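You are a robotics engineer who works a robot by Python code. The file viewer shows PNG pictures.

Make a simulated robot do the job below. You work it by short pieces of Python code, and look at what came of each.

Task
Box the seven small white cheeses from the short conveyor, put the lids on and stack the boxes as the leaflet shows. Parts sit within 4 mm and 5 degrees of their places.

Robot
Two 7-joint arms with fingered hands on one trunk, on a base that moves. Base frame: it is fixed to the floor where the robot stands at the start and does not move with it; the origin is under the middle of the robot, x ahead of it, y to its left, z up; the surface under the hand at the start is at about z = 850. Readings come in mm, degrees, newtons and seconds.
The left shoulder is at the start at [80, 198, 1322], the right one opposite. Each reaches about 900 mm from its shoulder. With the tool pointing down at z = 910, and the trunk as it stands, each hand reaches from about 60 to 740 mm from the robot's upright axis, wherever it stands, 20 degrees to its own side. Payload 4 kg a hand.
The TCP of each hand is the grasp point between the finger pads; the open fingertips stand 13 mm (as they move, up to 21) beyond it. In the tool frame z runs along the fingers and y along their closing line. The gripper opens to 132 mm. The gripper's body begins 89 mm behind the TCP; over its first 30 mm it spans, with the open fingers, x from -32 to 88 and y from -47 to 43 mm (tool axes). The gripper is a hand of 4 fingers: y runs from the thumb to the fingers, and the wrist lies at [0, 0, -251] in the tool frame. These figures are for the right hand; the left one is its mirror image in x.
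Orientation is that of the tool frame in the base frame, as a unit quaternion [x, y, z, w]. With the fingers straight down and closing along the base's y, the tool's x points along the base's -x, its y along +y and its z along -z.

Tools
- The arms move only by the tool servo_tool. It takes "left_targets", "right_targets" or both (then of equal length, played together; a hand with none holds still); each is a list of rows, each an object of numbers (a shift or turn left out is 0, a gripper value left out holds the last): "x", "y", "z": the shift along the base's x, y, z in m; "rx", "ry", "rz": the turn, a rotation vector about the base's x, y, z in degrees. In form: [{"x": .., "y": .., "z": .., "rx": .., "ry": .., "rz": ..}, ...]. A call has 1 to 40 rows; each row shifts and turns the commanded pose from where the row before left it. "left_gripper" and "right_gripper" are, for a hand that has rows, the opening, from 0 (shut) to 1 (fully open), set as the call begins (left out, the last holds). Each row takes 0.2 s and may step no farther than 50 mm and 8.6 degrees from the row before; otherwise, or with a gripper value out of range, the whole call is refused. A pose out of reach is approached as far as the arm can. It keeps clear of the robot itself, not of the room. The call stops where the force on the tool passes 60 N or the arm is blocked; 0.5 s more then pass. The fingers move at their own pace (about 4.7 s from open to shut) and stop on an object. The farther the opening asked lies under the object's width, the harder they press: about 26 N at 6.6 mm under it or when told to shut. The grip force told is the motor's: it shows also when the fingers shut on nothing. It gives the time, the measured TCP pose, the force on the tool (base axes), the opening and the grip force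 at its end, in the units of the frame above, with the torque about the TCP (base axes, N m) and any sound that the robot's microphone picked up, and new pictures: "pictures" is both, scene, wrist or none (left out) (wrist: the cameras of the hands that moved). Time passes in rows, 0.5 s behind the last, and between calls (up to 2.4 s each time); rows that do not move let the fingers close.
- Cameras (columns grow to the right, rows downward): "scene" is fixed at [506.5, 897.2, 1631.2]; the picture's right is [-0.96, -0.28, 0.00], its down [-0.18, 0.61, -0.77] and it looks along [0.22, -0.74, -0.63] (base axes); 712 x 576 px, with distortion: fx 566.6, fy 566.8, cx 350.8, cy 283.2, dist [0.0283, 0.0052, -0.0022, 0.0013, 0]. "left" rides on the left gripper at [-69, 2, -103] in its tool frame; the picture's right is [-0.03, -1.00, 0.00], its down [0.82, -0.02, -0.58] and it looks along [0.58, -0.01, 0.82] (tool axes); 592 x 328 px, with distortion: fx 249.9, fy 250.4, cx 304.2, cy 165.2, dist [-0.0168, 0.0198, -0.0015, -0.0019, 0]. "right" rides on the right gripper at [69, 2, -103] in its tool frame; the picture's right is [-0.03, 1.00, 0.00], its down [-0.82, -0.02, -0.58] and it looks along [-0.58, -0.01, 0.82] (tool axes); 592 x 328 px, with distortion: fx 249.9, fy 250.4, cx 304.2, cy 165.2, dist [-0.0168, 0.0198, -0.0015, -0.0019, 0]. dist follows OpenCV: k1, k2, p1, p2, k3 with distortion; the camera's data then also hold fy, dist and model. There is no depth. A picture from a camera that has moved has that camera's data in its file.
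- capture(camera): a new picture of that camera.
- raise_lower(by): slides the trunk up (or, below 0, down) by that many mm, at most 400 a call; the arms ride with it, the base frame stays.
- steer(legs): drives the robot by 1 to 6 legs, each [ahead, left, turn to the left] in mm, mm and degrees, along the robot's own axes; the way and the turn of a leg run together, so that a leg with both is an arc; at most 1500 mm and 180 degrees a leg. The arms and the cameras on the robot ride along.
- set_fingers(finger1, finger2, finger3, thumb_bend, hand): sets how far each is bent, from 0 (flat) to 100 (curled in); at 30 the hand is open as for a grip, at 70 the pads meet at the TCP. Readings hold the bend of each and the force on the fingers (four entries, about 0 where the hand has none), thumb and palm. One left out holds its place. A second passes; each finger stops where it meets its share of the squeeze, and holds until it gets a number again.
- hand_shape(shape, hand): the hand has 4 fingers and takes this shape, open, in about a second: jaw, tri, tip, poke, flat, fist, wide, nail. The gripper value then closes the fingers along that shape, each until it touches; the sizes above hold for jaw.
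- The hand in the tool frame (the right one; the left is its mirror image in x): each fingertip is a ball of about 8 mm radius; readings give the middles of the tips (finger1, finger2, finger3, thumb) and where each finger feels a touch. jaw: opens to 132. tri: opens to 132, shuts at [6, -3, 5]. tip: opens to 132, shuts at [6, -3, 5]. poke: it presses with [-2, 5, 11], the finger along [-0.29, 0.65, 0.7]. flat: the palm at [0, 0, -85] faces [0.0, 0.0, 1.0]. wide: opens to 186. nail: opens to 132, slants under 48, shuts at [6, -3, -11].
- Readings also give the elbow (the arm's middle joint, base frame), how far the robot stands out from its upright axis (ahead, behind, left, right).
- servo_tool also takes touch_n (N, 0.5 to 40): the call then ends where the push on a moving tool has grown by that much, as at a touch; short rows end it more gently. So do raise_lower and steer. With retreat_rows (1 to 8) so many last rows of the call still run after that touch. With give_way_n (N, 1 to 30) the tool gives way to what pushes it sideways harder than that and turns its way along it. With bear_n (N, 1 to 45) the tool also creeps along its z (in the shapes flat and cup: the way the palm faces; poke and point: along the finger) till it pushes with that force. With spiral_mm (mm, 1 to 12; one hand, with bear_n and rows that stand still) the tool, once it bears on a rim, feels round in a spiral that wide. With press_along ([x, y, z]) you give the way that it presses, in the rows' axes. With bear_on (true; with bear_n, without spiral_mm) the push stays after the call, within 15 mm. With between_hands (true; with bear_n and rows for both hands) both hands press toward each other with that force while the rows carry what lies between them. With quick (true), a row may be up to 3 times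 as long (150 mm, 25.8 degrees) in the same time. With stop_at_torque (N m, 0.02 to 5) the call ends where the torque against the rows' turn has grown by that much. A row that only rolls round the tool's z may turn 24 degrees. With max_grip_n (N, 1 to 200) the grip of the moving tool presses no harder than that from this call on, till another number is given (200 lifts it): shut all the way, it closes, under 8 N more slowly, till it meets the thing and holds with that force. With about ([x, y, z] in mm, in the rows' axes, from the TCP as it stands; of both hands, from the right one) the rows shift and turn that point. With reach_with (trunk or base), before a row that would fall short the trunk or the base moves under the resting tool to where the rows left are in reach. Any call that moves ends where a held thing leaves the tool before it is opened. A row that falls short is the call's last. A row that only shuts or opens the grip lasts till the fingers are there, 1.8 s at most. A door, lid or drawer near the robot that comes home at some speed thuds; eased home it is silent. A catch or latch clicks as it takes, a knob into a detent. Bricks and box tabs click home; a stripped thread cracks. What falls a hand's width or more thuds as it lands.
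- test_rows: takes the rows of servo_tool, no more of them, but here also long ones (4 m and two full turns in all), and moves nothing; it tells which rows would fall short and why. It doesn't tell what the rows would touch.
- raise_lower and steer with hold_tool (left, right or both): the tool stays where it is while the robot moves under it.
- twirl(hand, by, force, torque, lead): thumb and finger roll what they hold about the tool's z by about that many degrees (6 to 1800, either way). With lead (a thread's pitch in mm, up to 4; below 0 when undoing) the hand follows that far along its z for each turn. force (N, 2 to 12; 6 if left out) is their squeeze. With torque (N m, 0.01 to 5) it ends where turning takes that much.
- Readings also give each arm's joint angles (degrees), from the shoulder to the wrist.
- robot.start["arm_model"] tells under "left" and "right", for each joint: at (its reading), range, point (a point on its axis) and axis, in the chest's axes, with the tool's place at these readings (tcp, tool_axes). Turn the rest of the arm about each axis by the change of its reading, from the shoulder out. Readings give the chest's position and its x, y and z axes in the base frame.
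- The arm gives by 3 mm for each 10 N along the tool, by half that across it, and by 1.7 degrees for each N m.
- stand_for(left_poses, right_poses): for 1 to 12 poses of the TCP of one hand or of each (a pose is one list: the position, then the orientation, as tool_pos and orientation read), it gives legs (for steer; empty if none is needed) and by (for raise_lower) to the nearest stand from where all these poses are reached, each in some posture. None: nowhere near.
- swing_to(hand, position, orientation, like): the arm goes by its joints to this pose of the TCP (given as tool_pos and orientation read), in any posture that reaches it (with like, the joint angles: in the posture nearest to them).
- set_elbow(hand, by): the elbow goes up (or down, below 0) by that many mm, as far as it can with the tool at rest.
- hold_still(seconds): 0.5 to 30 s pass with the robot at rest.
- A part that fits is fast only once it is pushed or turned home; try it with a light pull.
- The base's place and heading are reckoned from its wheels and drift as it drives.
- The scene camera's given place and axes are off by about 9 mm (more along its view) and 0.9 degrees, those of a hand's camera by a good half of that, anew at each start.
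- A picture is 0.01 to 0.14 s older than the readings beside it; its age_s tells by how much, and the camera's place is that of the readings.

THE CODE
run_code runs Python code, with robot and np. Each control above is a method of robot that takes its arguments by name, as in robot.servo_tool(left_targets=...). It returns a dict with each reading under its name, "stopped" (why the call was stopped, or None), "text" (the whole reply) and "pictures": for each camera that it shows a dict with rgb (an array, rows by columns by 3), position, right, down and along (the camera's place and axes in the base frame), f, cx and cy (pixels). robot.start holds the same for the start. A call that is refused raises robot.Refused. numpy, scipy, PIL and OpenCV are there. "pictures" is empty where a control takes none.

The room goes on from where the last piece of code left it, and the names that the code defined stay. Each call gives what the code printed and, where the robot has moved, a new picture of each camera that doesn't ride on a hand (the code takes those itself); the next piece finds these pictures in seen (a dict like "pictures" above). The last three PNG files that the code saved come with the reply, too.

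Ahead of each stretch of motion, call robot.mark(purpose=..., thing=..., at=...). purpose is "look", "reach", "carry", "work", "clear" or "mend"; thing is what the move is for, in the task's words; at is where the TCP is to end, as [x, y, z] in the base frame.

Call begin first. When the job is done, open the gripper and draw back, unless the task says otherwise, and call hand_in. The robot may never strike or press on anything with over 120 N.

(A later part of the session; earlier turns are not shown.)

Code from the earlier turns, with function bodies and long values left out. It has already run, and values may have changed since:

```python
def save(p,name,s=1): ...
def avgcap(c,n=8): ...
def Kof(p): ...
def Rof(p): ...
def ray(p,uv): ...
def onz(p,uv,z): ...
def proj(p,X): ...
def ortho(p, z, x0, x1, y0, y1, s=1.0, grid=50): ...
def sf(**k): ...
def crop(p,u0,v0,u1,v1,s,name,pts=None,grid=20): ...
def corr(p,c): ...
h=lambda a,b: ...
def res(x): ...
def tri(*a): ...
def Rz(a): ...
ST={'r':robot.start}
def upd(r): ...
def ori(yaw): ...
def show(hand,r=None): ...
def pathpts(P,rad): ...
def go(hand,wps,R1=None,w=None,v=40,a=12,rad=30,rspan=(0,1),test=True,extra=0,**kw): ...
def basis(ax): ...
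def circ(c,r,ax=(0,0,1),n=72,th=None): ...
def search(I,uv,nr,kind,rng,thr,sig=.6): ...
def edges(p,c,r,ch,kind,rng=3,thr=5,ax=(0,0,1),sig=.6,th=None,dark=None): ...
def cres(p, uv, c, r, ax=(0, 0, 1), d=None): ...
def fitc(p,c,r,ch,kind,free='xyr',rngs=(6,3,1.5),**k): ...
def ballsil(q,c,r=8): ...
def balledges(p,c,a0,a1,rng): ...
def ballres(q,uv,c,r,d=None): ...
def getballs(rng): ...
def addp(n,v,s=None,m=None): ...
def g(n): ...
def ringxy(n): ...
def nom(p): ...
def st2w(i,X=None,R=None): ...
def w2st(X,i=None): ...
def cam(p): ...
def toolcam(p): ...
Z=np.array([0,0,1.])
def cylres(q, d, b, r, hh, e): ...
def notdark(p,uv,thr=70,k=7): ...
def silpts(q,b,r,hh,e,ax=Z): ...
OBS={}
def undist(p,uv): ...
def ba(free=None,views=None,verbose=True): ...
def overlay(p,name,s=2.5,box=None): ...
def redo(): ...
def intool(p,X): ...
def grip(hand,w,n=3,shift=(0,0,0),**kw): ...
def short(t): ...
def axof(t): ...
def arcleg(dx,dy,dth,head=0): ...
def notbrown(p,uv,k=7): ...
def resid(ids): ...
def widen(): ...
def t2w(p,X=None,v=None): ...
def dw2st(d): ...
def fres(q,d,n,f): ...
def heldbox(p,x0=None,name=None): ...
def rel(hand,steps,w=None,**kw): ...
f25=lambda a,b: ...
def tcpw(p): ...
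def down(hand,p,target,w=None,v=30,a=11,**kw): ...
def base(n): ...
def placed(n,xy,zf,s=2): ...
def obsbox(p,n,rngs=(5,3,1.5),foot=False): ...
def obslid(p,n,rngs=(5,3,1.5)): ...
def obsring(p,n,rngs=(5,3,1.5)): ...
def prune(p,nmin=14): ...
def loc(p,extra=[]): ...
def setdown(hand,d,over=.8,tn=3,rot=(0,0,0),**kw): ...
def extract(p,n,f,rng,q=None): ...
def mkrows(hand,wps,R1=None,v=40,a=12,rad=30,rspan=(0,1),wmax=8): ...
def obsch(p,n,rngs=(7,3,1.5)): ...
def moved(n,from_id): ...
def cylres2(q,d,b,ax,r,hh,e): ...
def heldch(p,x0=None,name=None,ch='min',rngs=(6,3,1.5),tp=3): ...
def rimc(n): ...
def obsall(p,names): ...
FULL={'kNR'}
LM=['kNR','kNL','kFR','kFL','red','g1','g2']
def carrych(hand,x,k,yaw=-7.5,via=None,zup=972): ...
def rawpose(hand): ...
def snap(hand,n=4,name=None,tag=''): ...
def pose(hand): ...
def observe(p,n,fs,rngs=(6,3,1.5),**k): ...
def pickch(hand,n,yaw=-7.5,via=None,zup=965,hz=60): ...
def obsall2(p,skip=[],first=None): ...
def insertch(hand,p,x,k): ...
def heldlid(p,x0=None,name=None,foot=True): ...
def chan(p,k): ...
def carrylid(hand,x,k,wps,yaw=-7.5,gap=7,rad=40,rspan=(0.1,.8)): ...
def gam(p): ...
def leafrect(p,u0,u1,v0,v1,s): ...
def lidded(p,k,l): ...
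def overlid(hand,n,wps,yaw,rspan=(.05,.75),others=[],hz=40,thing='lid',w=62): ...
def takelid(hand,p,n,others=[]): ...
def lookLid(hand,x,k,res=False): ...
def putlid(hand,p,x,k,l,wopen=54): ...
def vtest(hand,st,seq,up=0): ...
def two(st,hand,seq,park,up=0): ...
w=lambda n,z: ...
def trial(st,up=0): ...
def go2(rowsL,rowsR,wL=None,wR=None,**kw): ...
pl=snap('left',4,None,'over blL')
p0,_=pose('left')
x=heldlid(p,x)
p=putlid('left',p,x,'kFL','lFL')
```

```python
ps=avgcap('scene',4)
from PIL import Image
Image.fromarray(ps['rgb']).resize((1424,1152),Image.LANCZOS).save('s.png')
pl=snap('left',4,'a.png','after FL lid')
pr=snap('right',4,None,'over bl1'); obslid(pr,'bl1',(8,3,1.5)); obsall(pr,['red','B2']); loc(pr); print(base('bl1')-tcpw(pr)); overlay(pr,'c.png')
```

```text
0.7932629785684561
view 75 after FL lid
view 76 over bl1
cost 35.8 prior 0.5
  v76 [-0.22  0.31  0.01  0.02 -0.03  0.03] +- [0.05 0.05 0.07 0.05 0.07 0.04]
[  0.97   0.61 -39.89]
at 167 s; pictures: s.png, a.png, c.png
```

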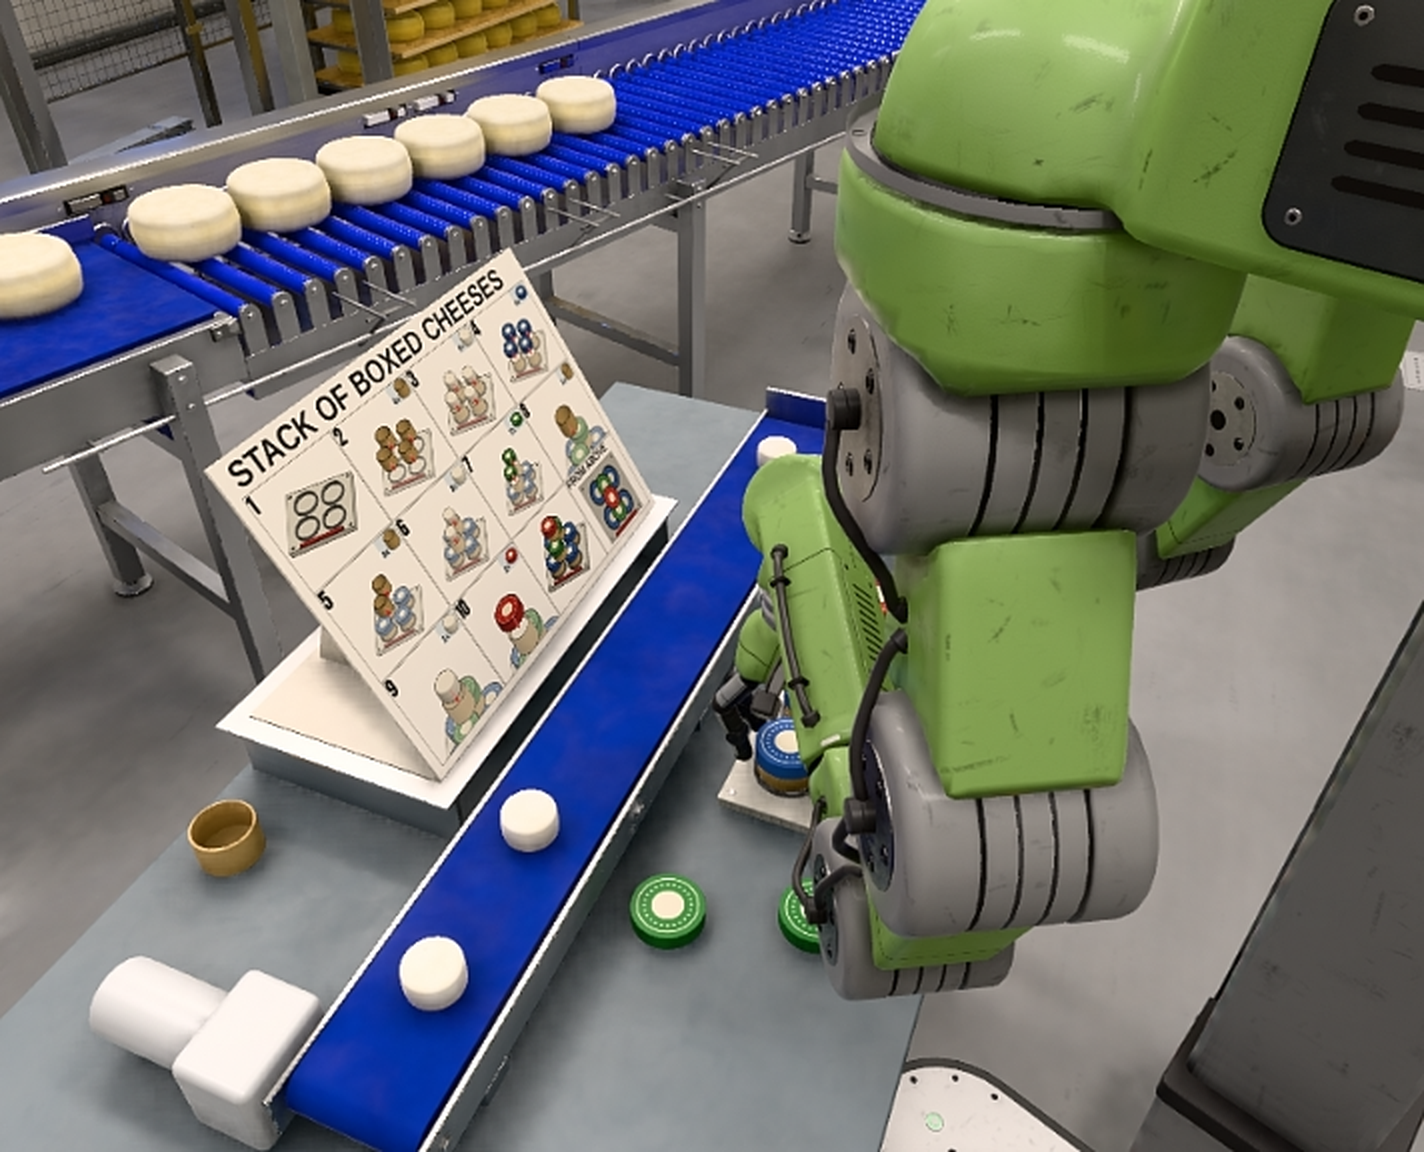

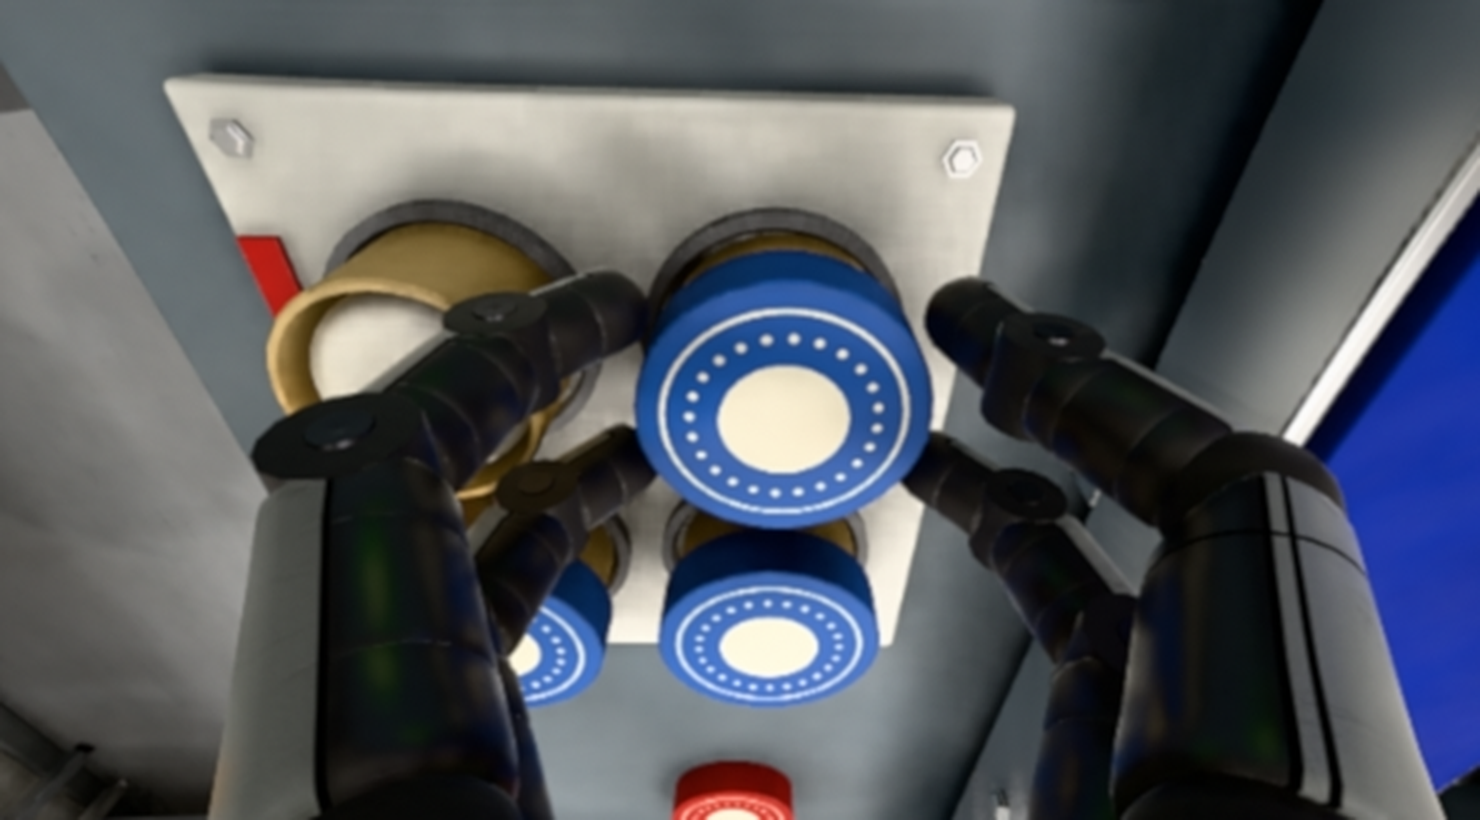

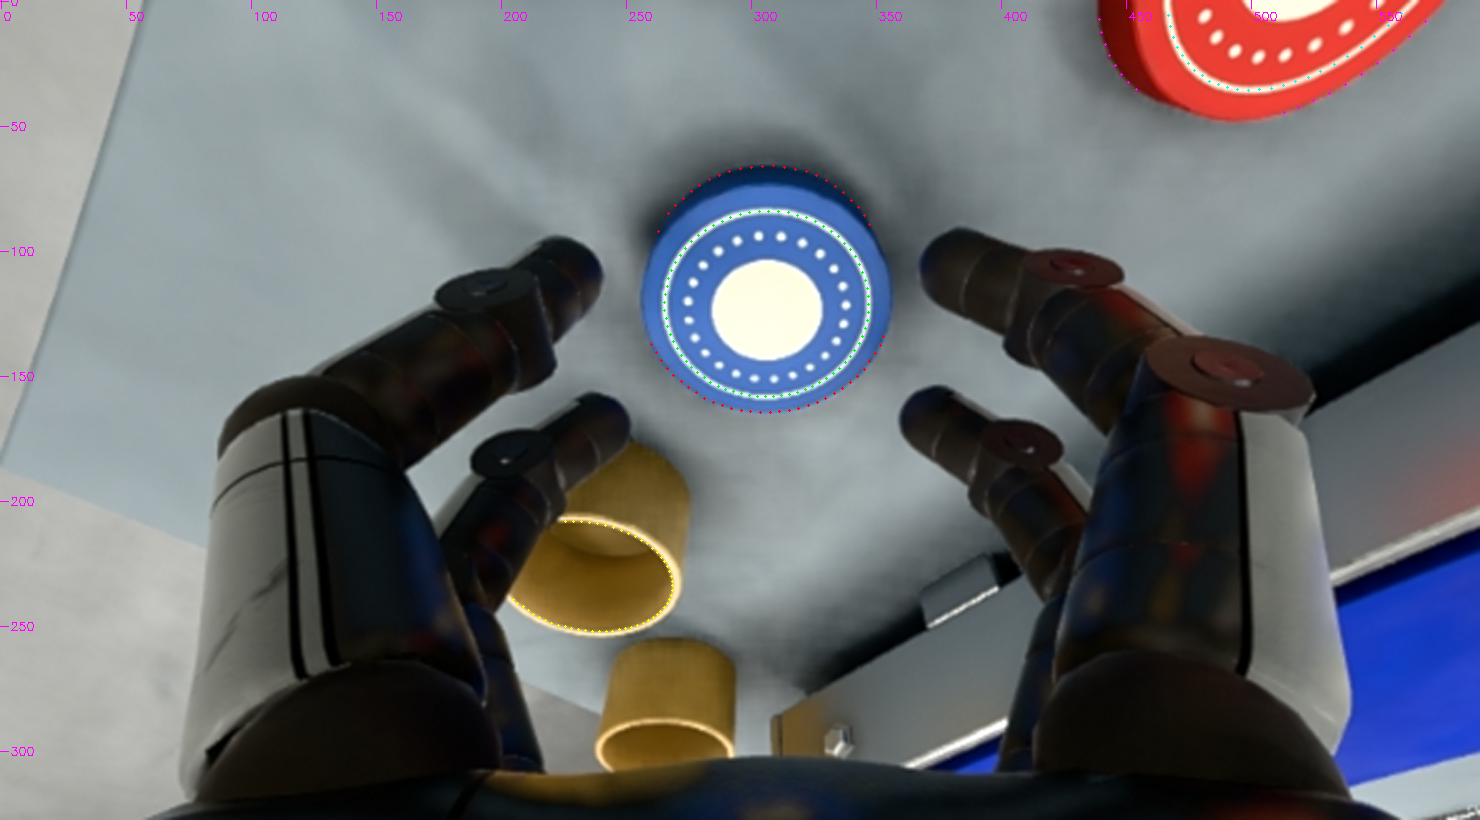

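```python
b=w2st(base('B7')); p0,_=pose('left'); print(b)
robot.mark(purpose='reach',thing='box',at=list((b+Z*25).round()))
go('left',[[p0[0],p0[1],972],[790,425,982],[b[0]-10,b[1]+12,975],b+Z*66],ori(82.5),w=53,rad=45,v=45,a=(11,7))
pl=snap('left',4,None,'over B7'); obsbox(pl,'B7',(12,5,3,1.5),foot=True); loc(pl); print(base('B7')-tcpw(pl)); overlay(pl,'a.png')
print(ST['r']['left_elbow'] if 'left_elbow' in ST['r'] else [k for k in ST['r']])
```

```text
[1036.58  424.53  850.12]
t 171.3 stop None | pos [1037.2, 425.2, 915.4] rot [82.46  0.   -0.  ] F [0.0, 1.4, 0.2] w 53.2 gf 0.0 ff [0.0, 0.0, 0.0, 0.0, 0.1, 0.0] chest [333.7, 363.8, 1412.1]
    left joints allow a turn about the tool's z of: [140.0, -210.0]
view 77 over B7
cost 23.9 prior 1.5
  v77 [ 0.95  0.46  0.45 -0.03 -0.    0.  ] +- [0.07 0.12 0.21 0.08 0.08 0.08]
[ -1.7   -0.86 -65.94]
[733.5, 469.9, 1195.4]
at 171 s; pictures: scene, a.png
```

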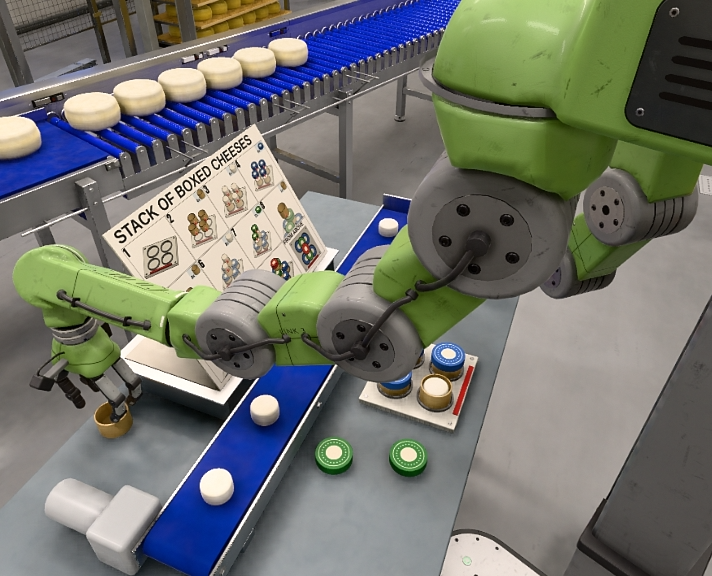

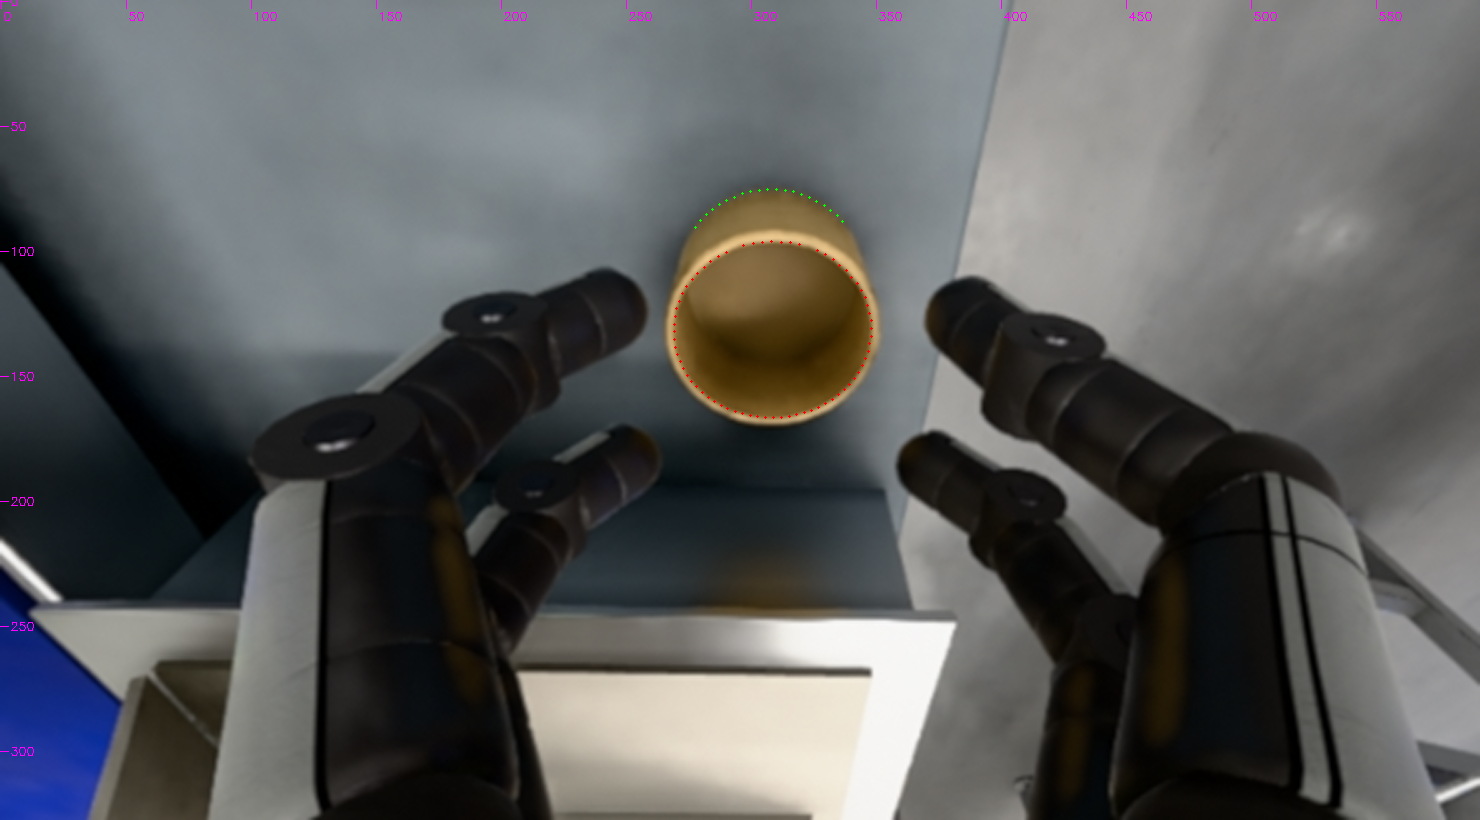

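```python
pr=snap('right',4,None,'over bl1'); obslid(pr,'bl1',(8,3,1.5)); obsall(pr,['red','B2']); loc(pr); print(base('bl1')-tcpw(pr))
robot.mark(purpose='reach',thing='lid',at=list((w2st(base('bl1'))+Z*15).round()))
xr=takelid('right',pr,'bl1',['B2'])
```

```text
view 78 over bl1
  no 78 red lout 10
cost 34.4 prior 2.8
  v78 [ 0.36  1.43  0.2  -0.03 -0.04 -0.04] +- [0.06 0.06 0.12 0.06 0.08 0.05]
[  0.5    0.07 -39.89]
t 172.4 stop None | pos [523.7, -150.6, 864.6] rot [-52.87  -0.21  -0.1 ] F [0.0, -0.2, -0.8] w 61.7 gf 0.1 ff [0.0, 0.1, 0.0, 0.0, 0.0, 0.1] chest [333.6, 363.8, 1412.1]
    right joints allow a turn about the tool's z of: [130.0, -220.0]
view 79 around bl1
cost 37.1 prior 3.6
  v79 [ 0.21  1.25  0.3   0.05 -0.07 -0.07] +- [0.05 0.06 0.1  0.06 0.07 0.06]
corr [ 0.72 -0.36 -0.76]
t 174.2 stop None | pos [524.2, -150.2, 864.3] rot [-52.87  -0.21  -0.1 ] F [0.4, 0.0, 1.0] w 45.8 gf 3.1 ff [3.1, 3.4, 2.9, 0.0, 3.3, 0.0] chest [333.6, 363.8, 1412.1]
    left_mean force: [-0.26, -0.06, -0.08]
    right_mean force: [-0.47, 0.05, 0.04]
    right_touch: [[16.1, 25.3, 4.8], [-15.6, 25.6, 4.5], [-16.2, -25.0, 4.9], [16.2, -24.5, 4.8]]
    right joints allow a turn about the tool's z of: [130.0, -220.0]
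   tips [[18.0, 30.8, 4.5], [-18.4, 30.1, 5.7], [-17.5, -30.2, 4.5], [18.9, -30.5, 5.2]]
view 80 bl1 held
held lid [ 0.6   0.12 14.59  0.21  0.12] n [72, 72, 21] rms 0.09
at 174 s; pictures: scene, c.png, b.png
```

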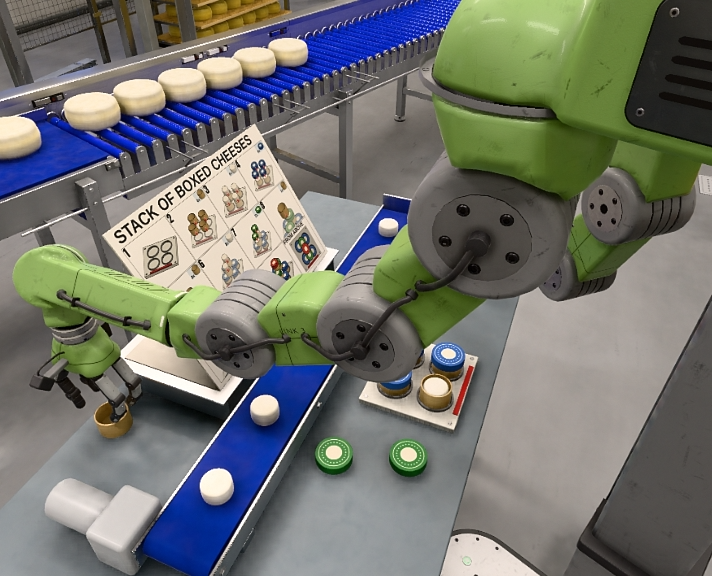

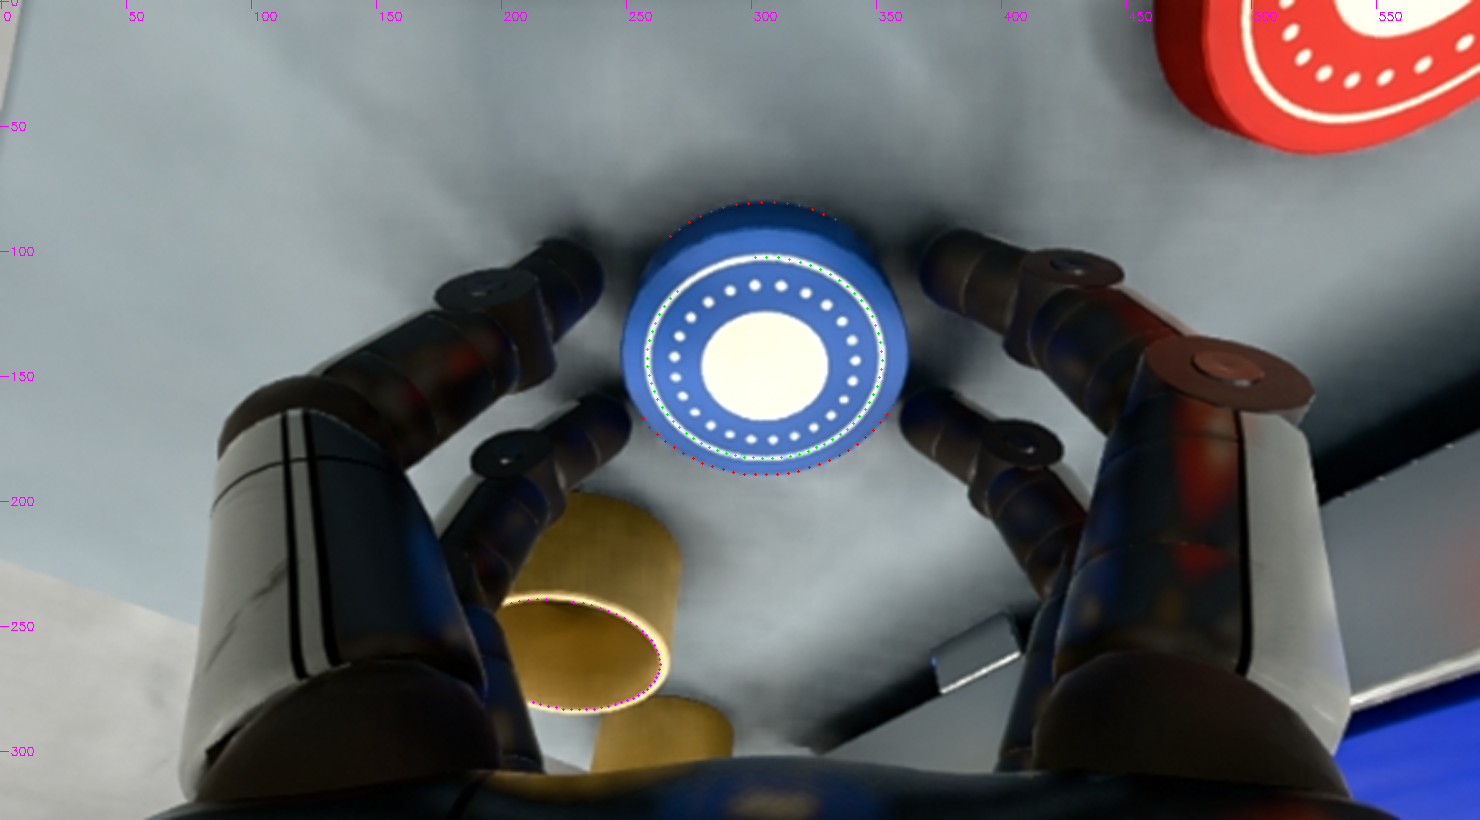

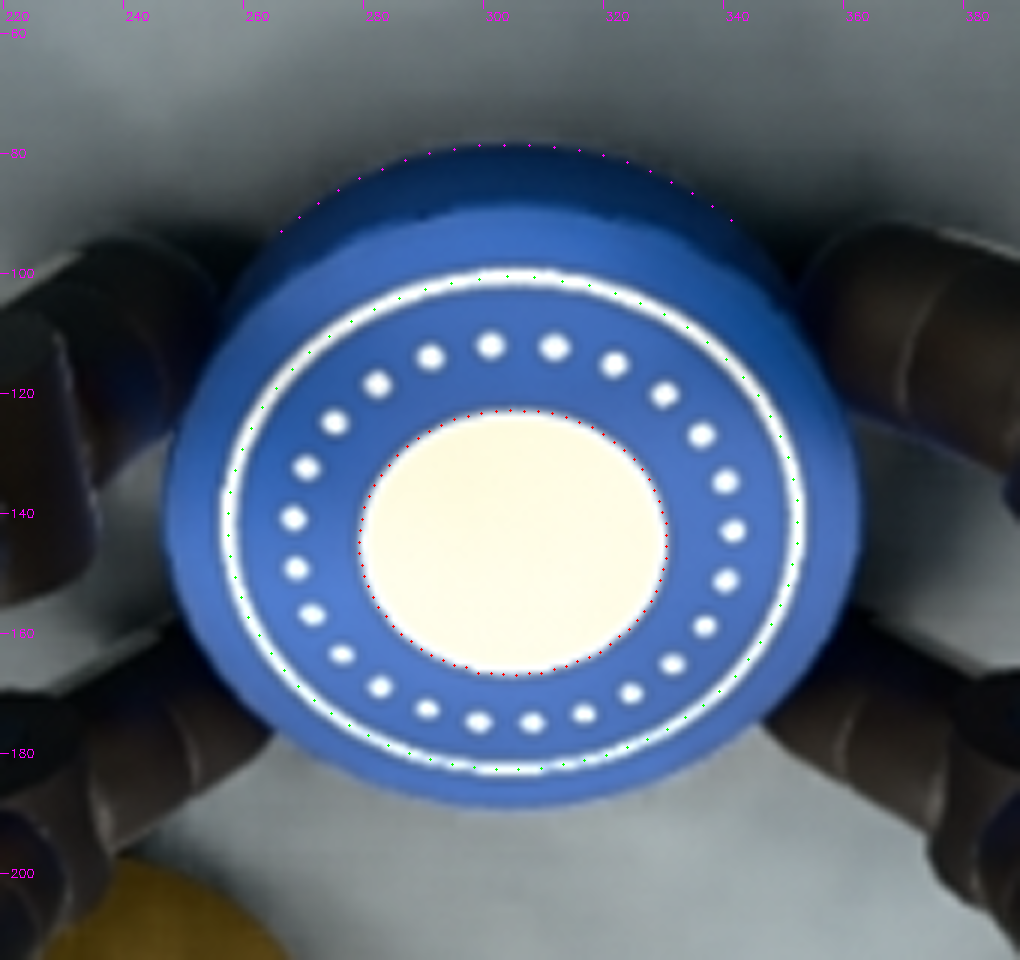

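```python
p0,_=pose('right')
pr,xr=carrylid('right',xr,'kNL',[[p0[0],p0[1],945]],-7.5)
```

```text
t 178.3 stop None | pos [532.9, 232.9, 917.5] rot [-7.68 -0.01  0.11] F [0.3, 0.1, 0.4] w 45.6 gf 3.2 ff [3.0, 3.3, 2.8, 0.1, 3.3, 0.0] chest [332.6, 364.0, 1416.5]
    left_mean force: [0.2, 0.2, 0.19]
    right_mean force: [0.16, 0.04, -0.09]
    right_touch: [[15.9, 25.1, 4.6], [-16.3, 24.5, 4.9], [-15.7, -25.5, 4.8], [16.1, -24.5, 5.2]]
    right joints allow a turn about the tool's z of: [110.0, -250.0]
view 81 lid low
held lid [ 0.58  0.1  14.59  0.21 -0.13] n [72, 72, 21] rms 0.11
  no 81 g2 lout 5
cost 37.8 prior 1.8
cost 37.8 prior 1.8
  v81 [ 0.65  0.23  0.35  0.04  0.04 -0.06] +- [0.05 0.05 0.05 0.02 0.04 0.02]
to go [-2.16  0.73 -7.77] [-0.11  0.15 57.3 ]
at 178 s; pictures: scene, b.png, a.png
```

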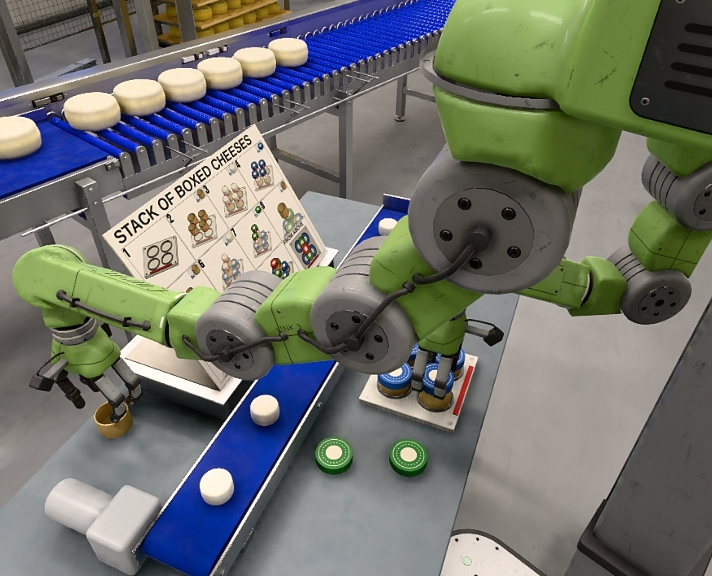

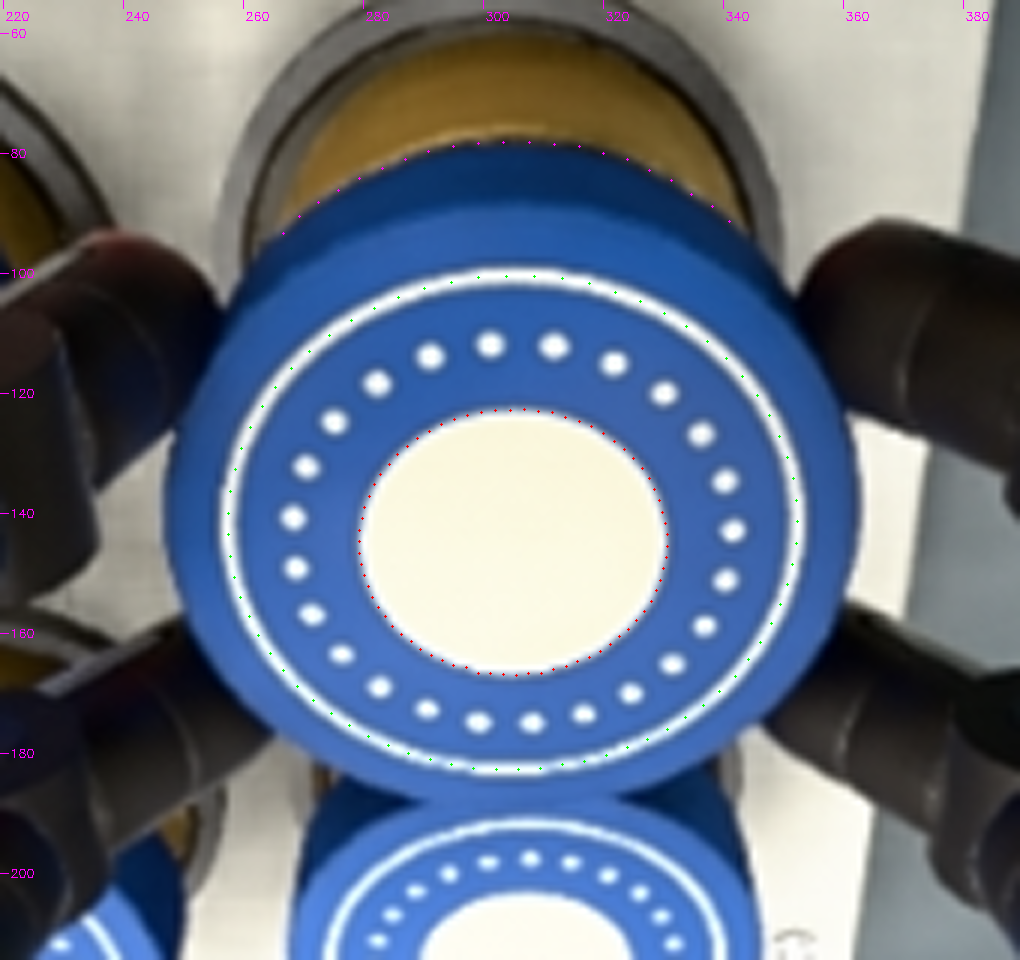

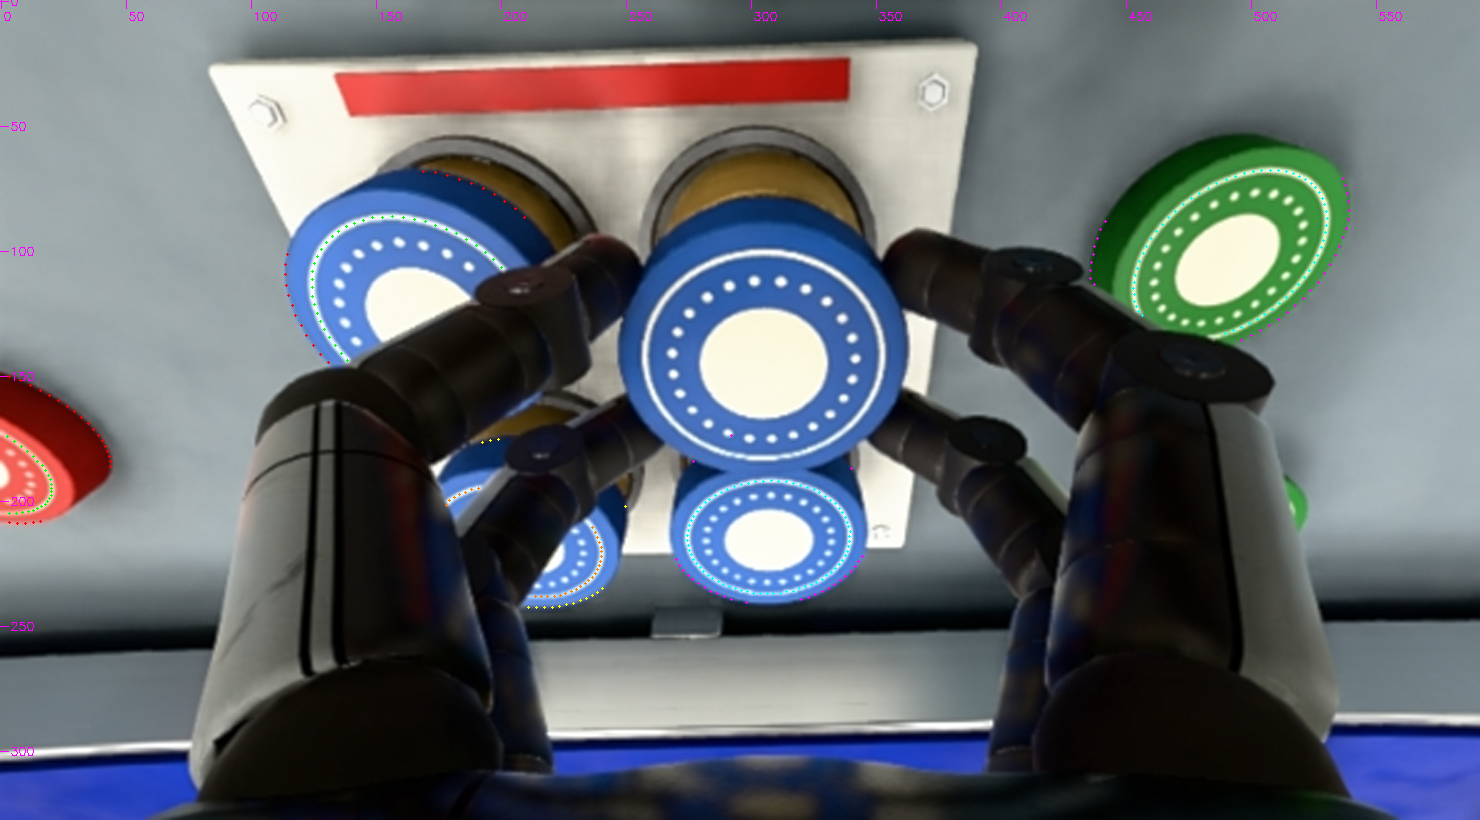

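```python
pr=putlid('right',pr,xr,'kNL','lNL',52.5)
```

```text
t 179.2 stop None | pos [530.5, 234.6, 912.2] rot [-7.68 -0.01  0.11] F [0.1, 0.7, -0.8] w 45.6 gf 3.4 ff [3.1, 3.3, 2.8, 0.0, 3.4, 0.0] chest [332.6, 364.0, 1416.5]
    right_touch: [[15.7, 24.8, 4.8], [-17.2, 25.2, 4.9], [-16.0, -25.6, 5.1], [16.3, -25.4, 5.6]]
    right joints allow a turn about the tool's z of: [110.0, -250.0]
view 82 lid low
held lid [ 0.56  0.09 14.6   0.22 -0.14] n [72, 72, 21] rms 0.1
  no 82 g2 lout 7
cost 32.2 prior 2.7
cost 32.2 prior 2.7
  v82 [ 0.01 -0.31 -0.37  0.01  0.12 -0.01] +- [0.05 0.05 0.05 0.02 0.04 0.02]
to go [ 0.74  0.95 -2.13] [-0.12  0.16 57.3 ]
t 179.7 stop None | pos [531.2, 236.6, 910.8] rot [-7.57 -0.02  0.23] F [-0.3, 0.0, -0.1] w 45.6 gf 3.9 ff [3.0, 3.2, 2.9, 0.0, 3.4, 0.0] chest [332.6, 364.1, 1416.5]
    right_touch: [[16.6, 25.1, 5.7], [-16.8, 24.8, 4.4], [-15.8, -25.2, 5.2], [15.5, -25.0, 4.9]]
    right joints allow a turn about the tool's z of: [110.0, -250.0]
view 83 lid low
held lid [ 0.56  0.09 14.6   0.21 -0.14] n [72, 72, 21] rms 0.1
  no 83 g2 lout 6
  no 83 lFR lout 11
cost 30.4 prior 2.7
cost 30.4 prior 2.7
  v83 [ 0.01 -1.14  0.05 -0.    0.1  -0.  ] +- [0.05 0.05 0.05 0.02 0.05 0.02]
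to go [ 0.25 -0.25 -1.69] [-0.15  0.17 57.3 ]
t 181.6 stop stopped in row 6 (right hand): the force on the tool changed by as much as was asked; the commanded pose now lies on the row's line, as far along as the tool got | pos [531.7, 235.4, 897.8] rot [-7.57 -0.01  0.11] F [0.7, 0.4, 1.7] w 46.0 gf 3.0 ff [3.2, 3.7, 3.2, 0.0, 3.6, 0.1] chest [332.7, 364.0, 1416.4]
    right_touch: [[16.0, 25.2, 4.9], [-15.7, 24.6, 5.0], [-15.3, -25.2, 4.9], [16.2, -25.0, 4.3]]
    right joints allow a turn about the tool's z of: [100.0, -250.0]
    stopped in row 6 (right hand): the force on the tool changed by as much as was asked; the commanded pose now lies on the row's line, as far along as the tool got
view 84 lid low
held lid [ 0.64 -0.01 14.08  0.17  0.35] n [72, 72, 21] rms 0.1
  no 84 red lout 11
  no 84 g2 lout 10
  no 84 lFR lout 6
cost 27.9 prior 0.3
cost 27.9 prior 0.3
  v84 [ 0.31 -0.02  0.21 -0.02  0.03 -0.01] +- [0.04 0.06 0.06 0.03 0.04 0.03]
to go [-0.54 -0.6  11.38] [ 0.44  0.04 57.3 ]
t 182.8 stop None | pos [531.6, 235.4, 897.7] rot [-7.57 -0.01  0.11] F [-0.1, -0.4, -0.4] w 51.7 gf 0.1 ff [0.1, 0.1, 0.0, 0.0, 0.0, 0.1] chest [332.6, 364.1, 1416.5]
    right joints allow a turn about the tool's z of: [100.0, -250.0]
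view 85 lid released
  no 85 g2 lout 9
  no 85 lFR lout 4
cost 27.8 prior 0.3
cost 27.8 prior 0.3
  v85 [ 0.24 -0.05  0.24 -0.03  0.02 -0.01] +- [0.04 0.06 0.06 0.04 0.04 0.03]
cost 31.4 prior 0.4
  v85 [ 0.24 -0.06  0.24 -0.03  0.01 -0.  ] +- [0.04 0.06 0.05 0.03 0.04 0.03]
  lNL [528.85 232.7 ] +- [0.05 0.06]
lid at [ 0.58  0.55 21.91]
(85, 'g1', 'lout') 22 m -0.20 s 0.18
(85, 'g1', 'l1') 42 m 0.00 s 0.04
(85, 'lNR', 'lout') 23 m -0.24 s 0.13
(85, 'lNR', 'l1') 40 m -0.01 s 0.06
(85, 'lFL', 'lout') 22 m -0.10 s 0.16
(85, 'lFL', 'l1') 72 m 0.02 s 0.07
(85, 'lNL', 'lout') 22 m -0.21 s 0.15
(85, 'lNL', 'l1') 72 m 0.01 s 0.06
held lid [ 0.76  0.01 13.98  0.14  0.4 ] n [72, 72, 21] rms 0.11
seat [-0.26 -0.59 11.39] [ 0.46  0.03 57.3 ]
at 183 s; pictures: scene, b.png, a.png, c.png
```

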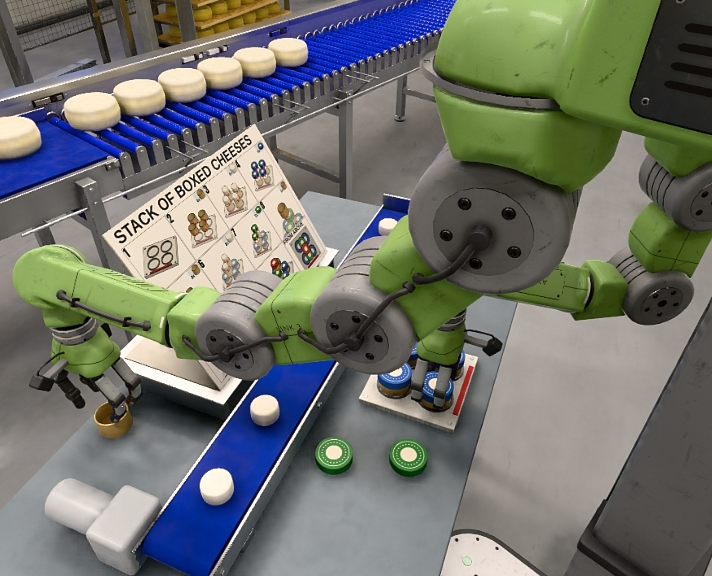

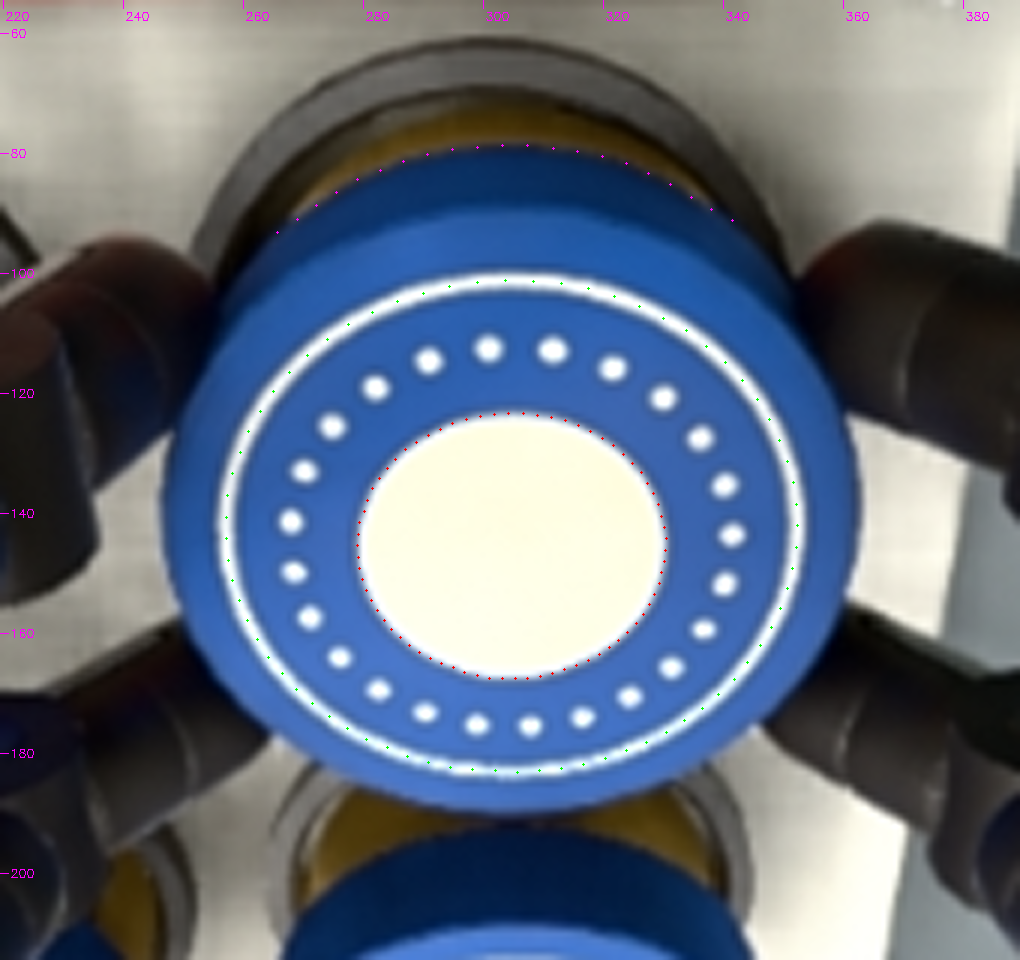

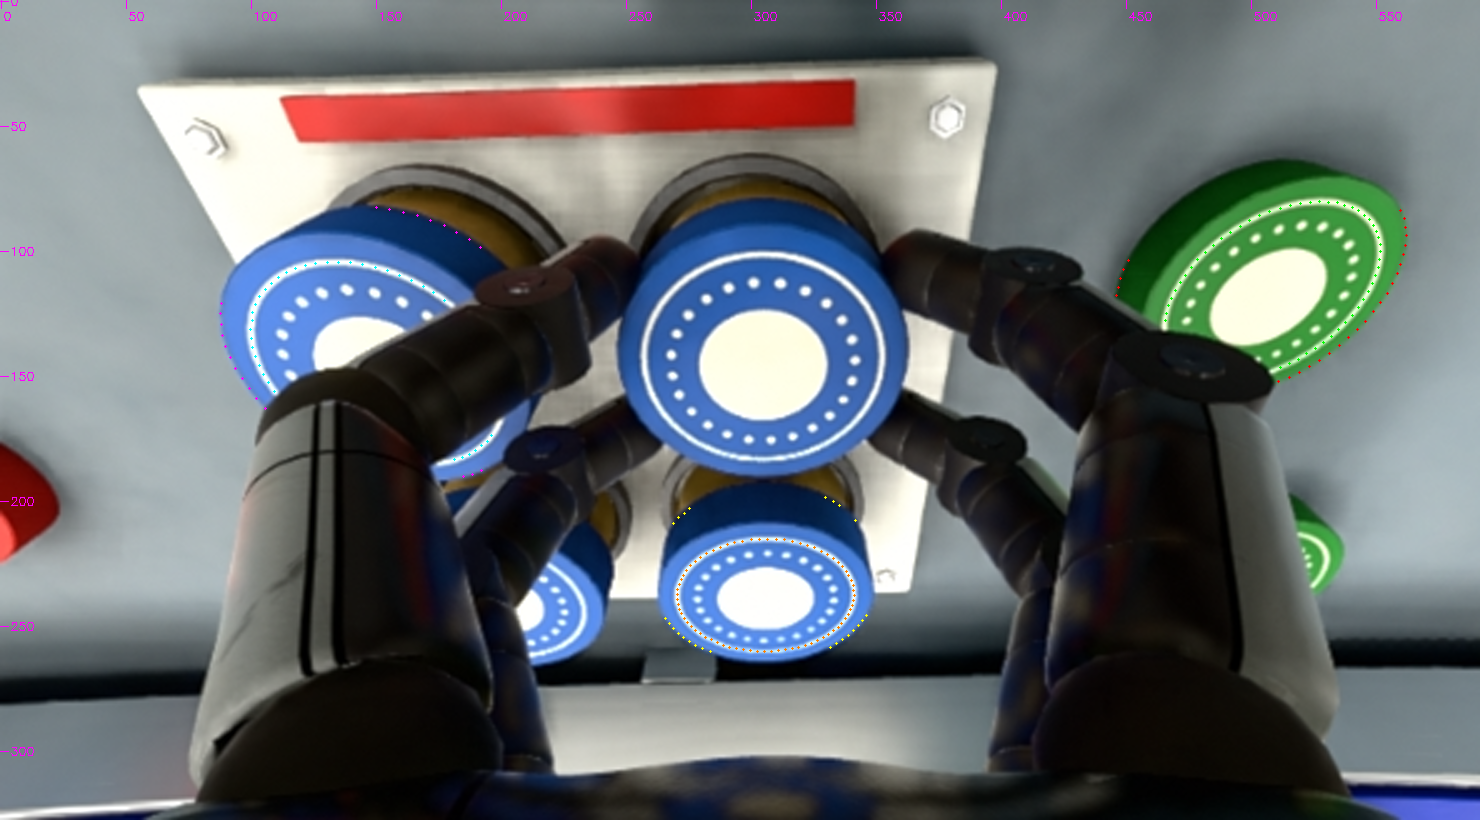

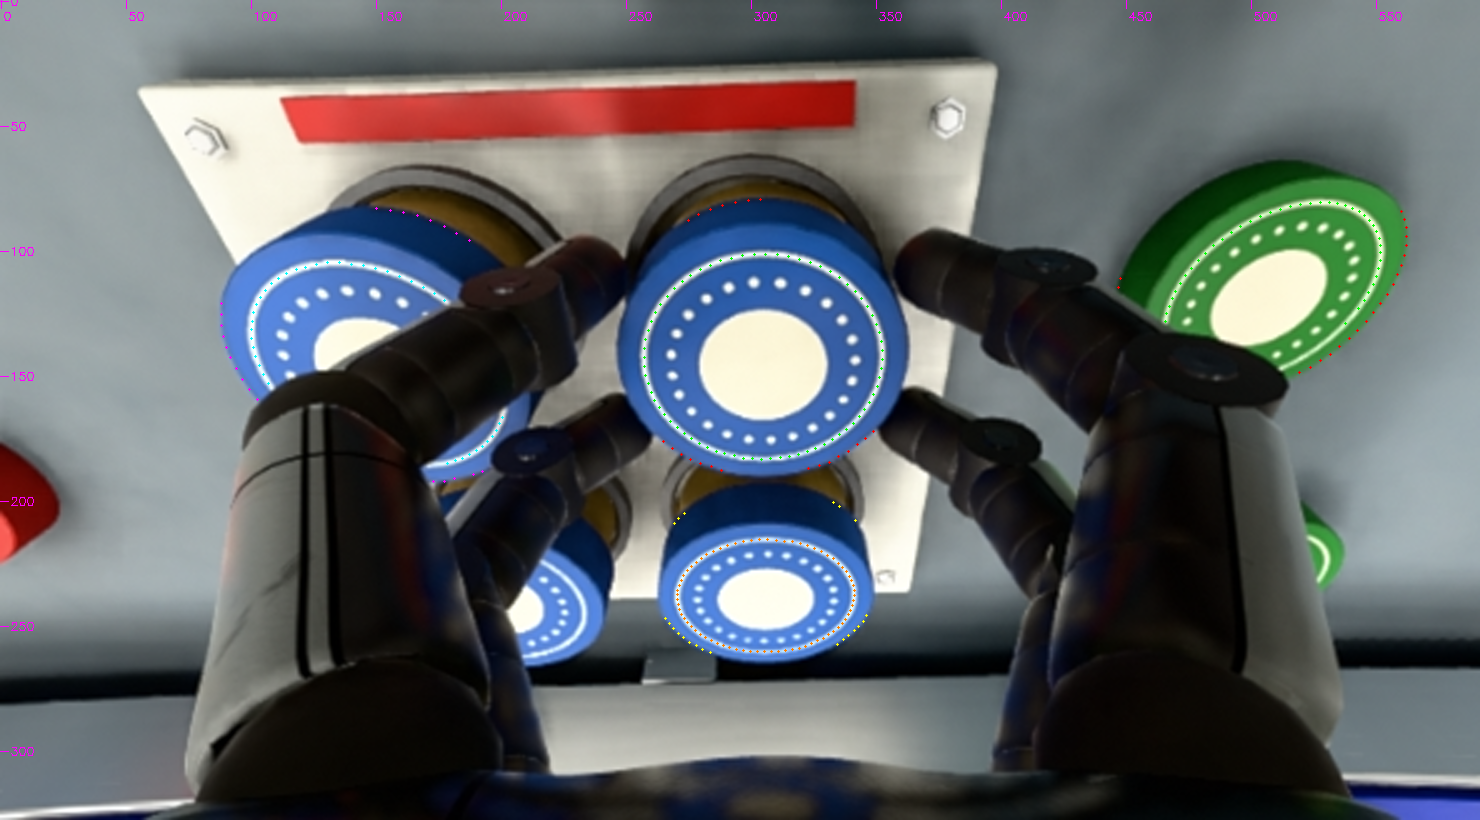

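```python
b=w2st(base('B2')); p0,_=pose('right')
robot.mark(purpose='reach',thing='box',at=list((b+Z*25).round()))
go('right',[[p0[0],p0[1],958],b+Z*100,b+Z*66],ori(-7.5),w=55,rad=35,v=45,a=(11,7))
pr=snap('right',4,None,'over B2'); obsbox(pr,'B2',(8,4,3,1.5),foot=True); obsall(pr,['B3','red','c1']); loc(pr); print(base('B2')-tcpw(pr)); overlay(pr,'a.png')
pl=snap('left',4,None,'over B7'); obsbox(pl,'B7',(8,4,3,1.5),foot=True); loc(pl); print(base('B7')-tcpw(pl)); overlay(pl,'c.png')
```

```text
t 186.7 stop None | pos [527.2, -239.4, 914.9] rot [-7.57 -0.02  0.23] F [0.0, -0.3, 0.4] w 54.2 gf 0.2 ff [0.0, 0.0, 0.1, 0.0, 0.1, 0.0] chest [334.4, 363.6, 1419.5]
    right joints allow a turn about the tool's z of: [180.0, -170.0]
view 86 over B2
cost 28.5 prior 2.7
  v86 [ 0.14 -0.31  1.29  0.06 -0.04 -0.01] +- [0.08 0.07 0.13 0.04 0.07 0.03]
[ -0.24   0.12 -66.58]
view 87 over B7
cost 24.2 prior 1.6
  v87 [ 1.11  0.05  0.48 -0.03  0.    0.  ] +- [0.07 0.12 0.21 0.08 0.08 0.08]
[ -1.67  -0.3  -66.11]
at 187 s; pictures: scene, a.png, c.png
```

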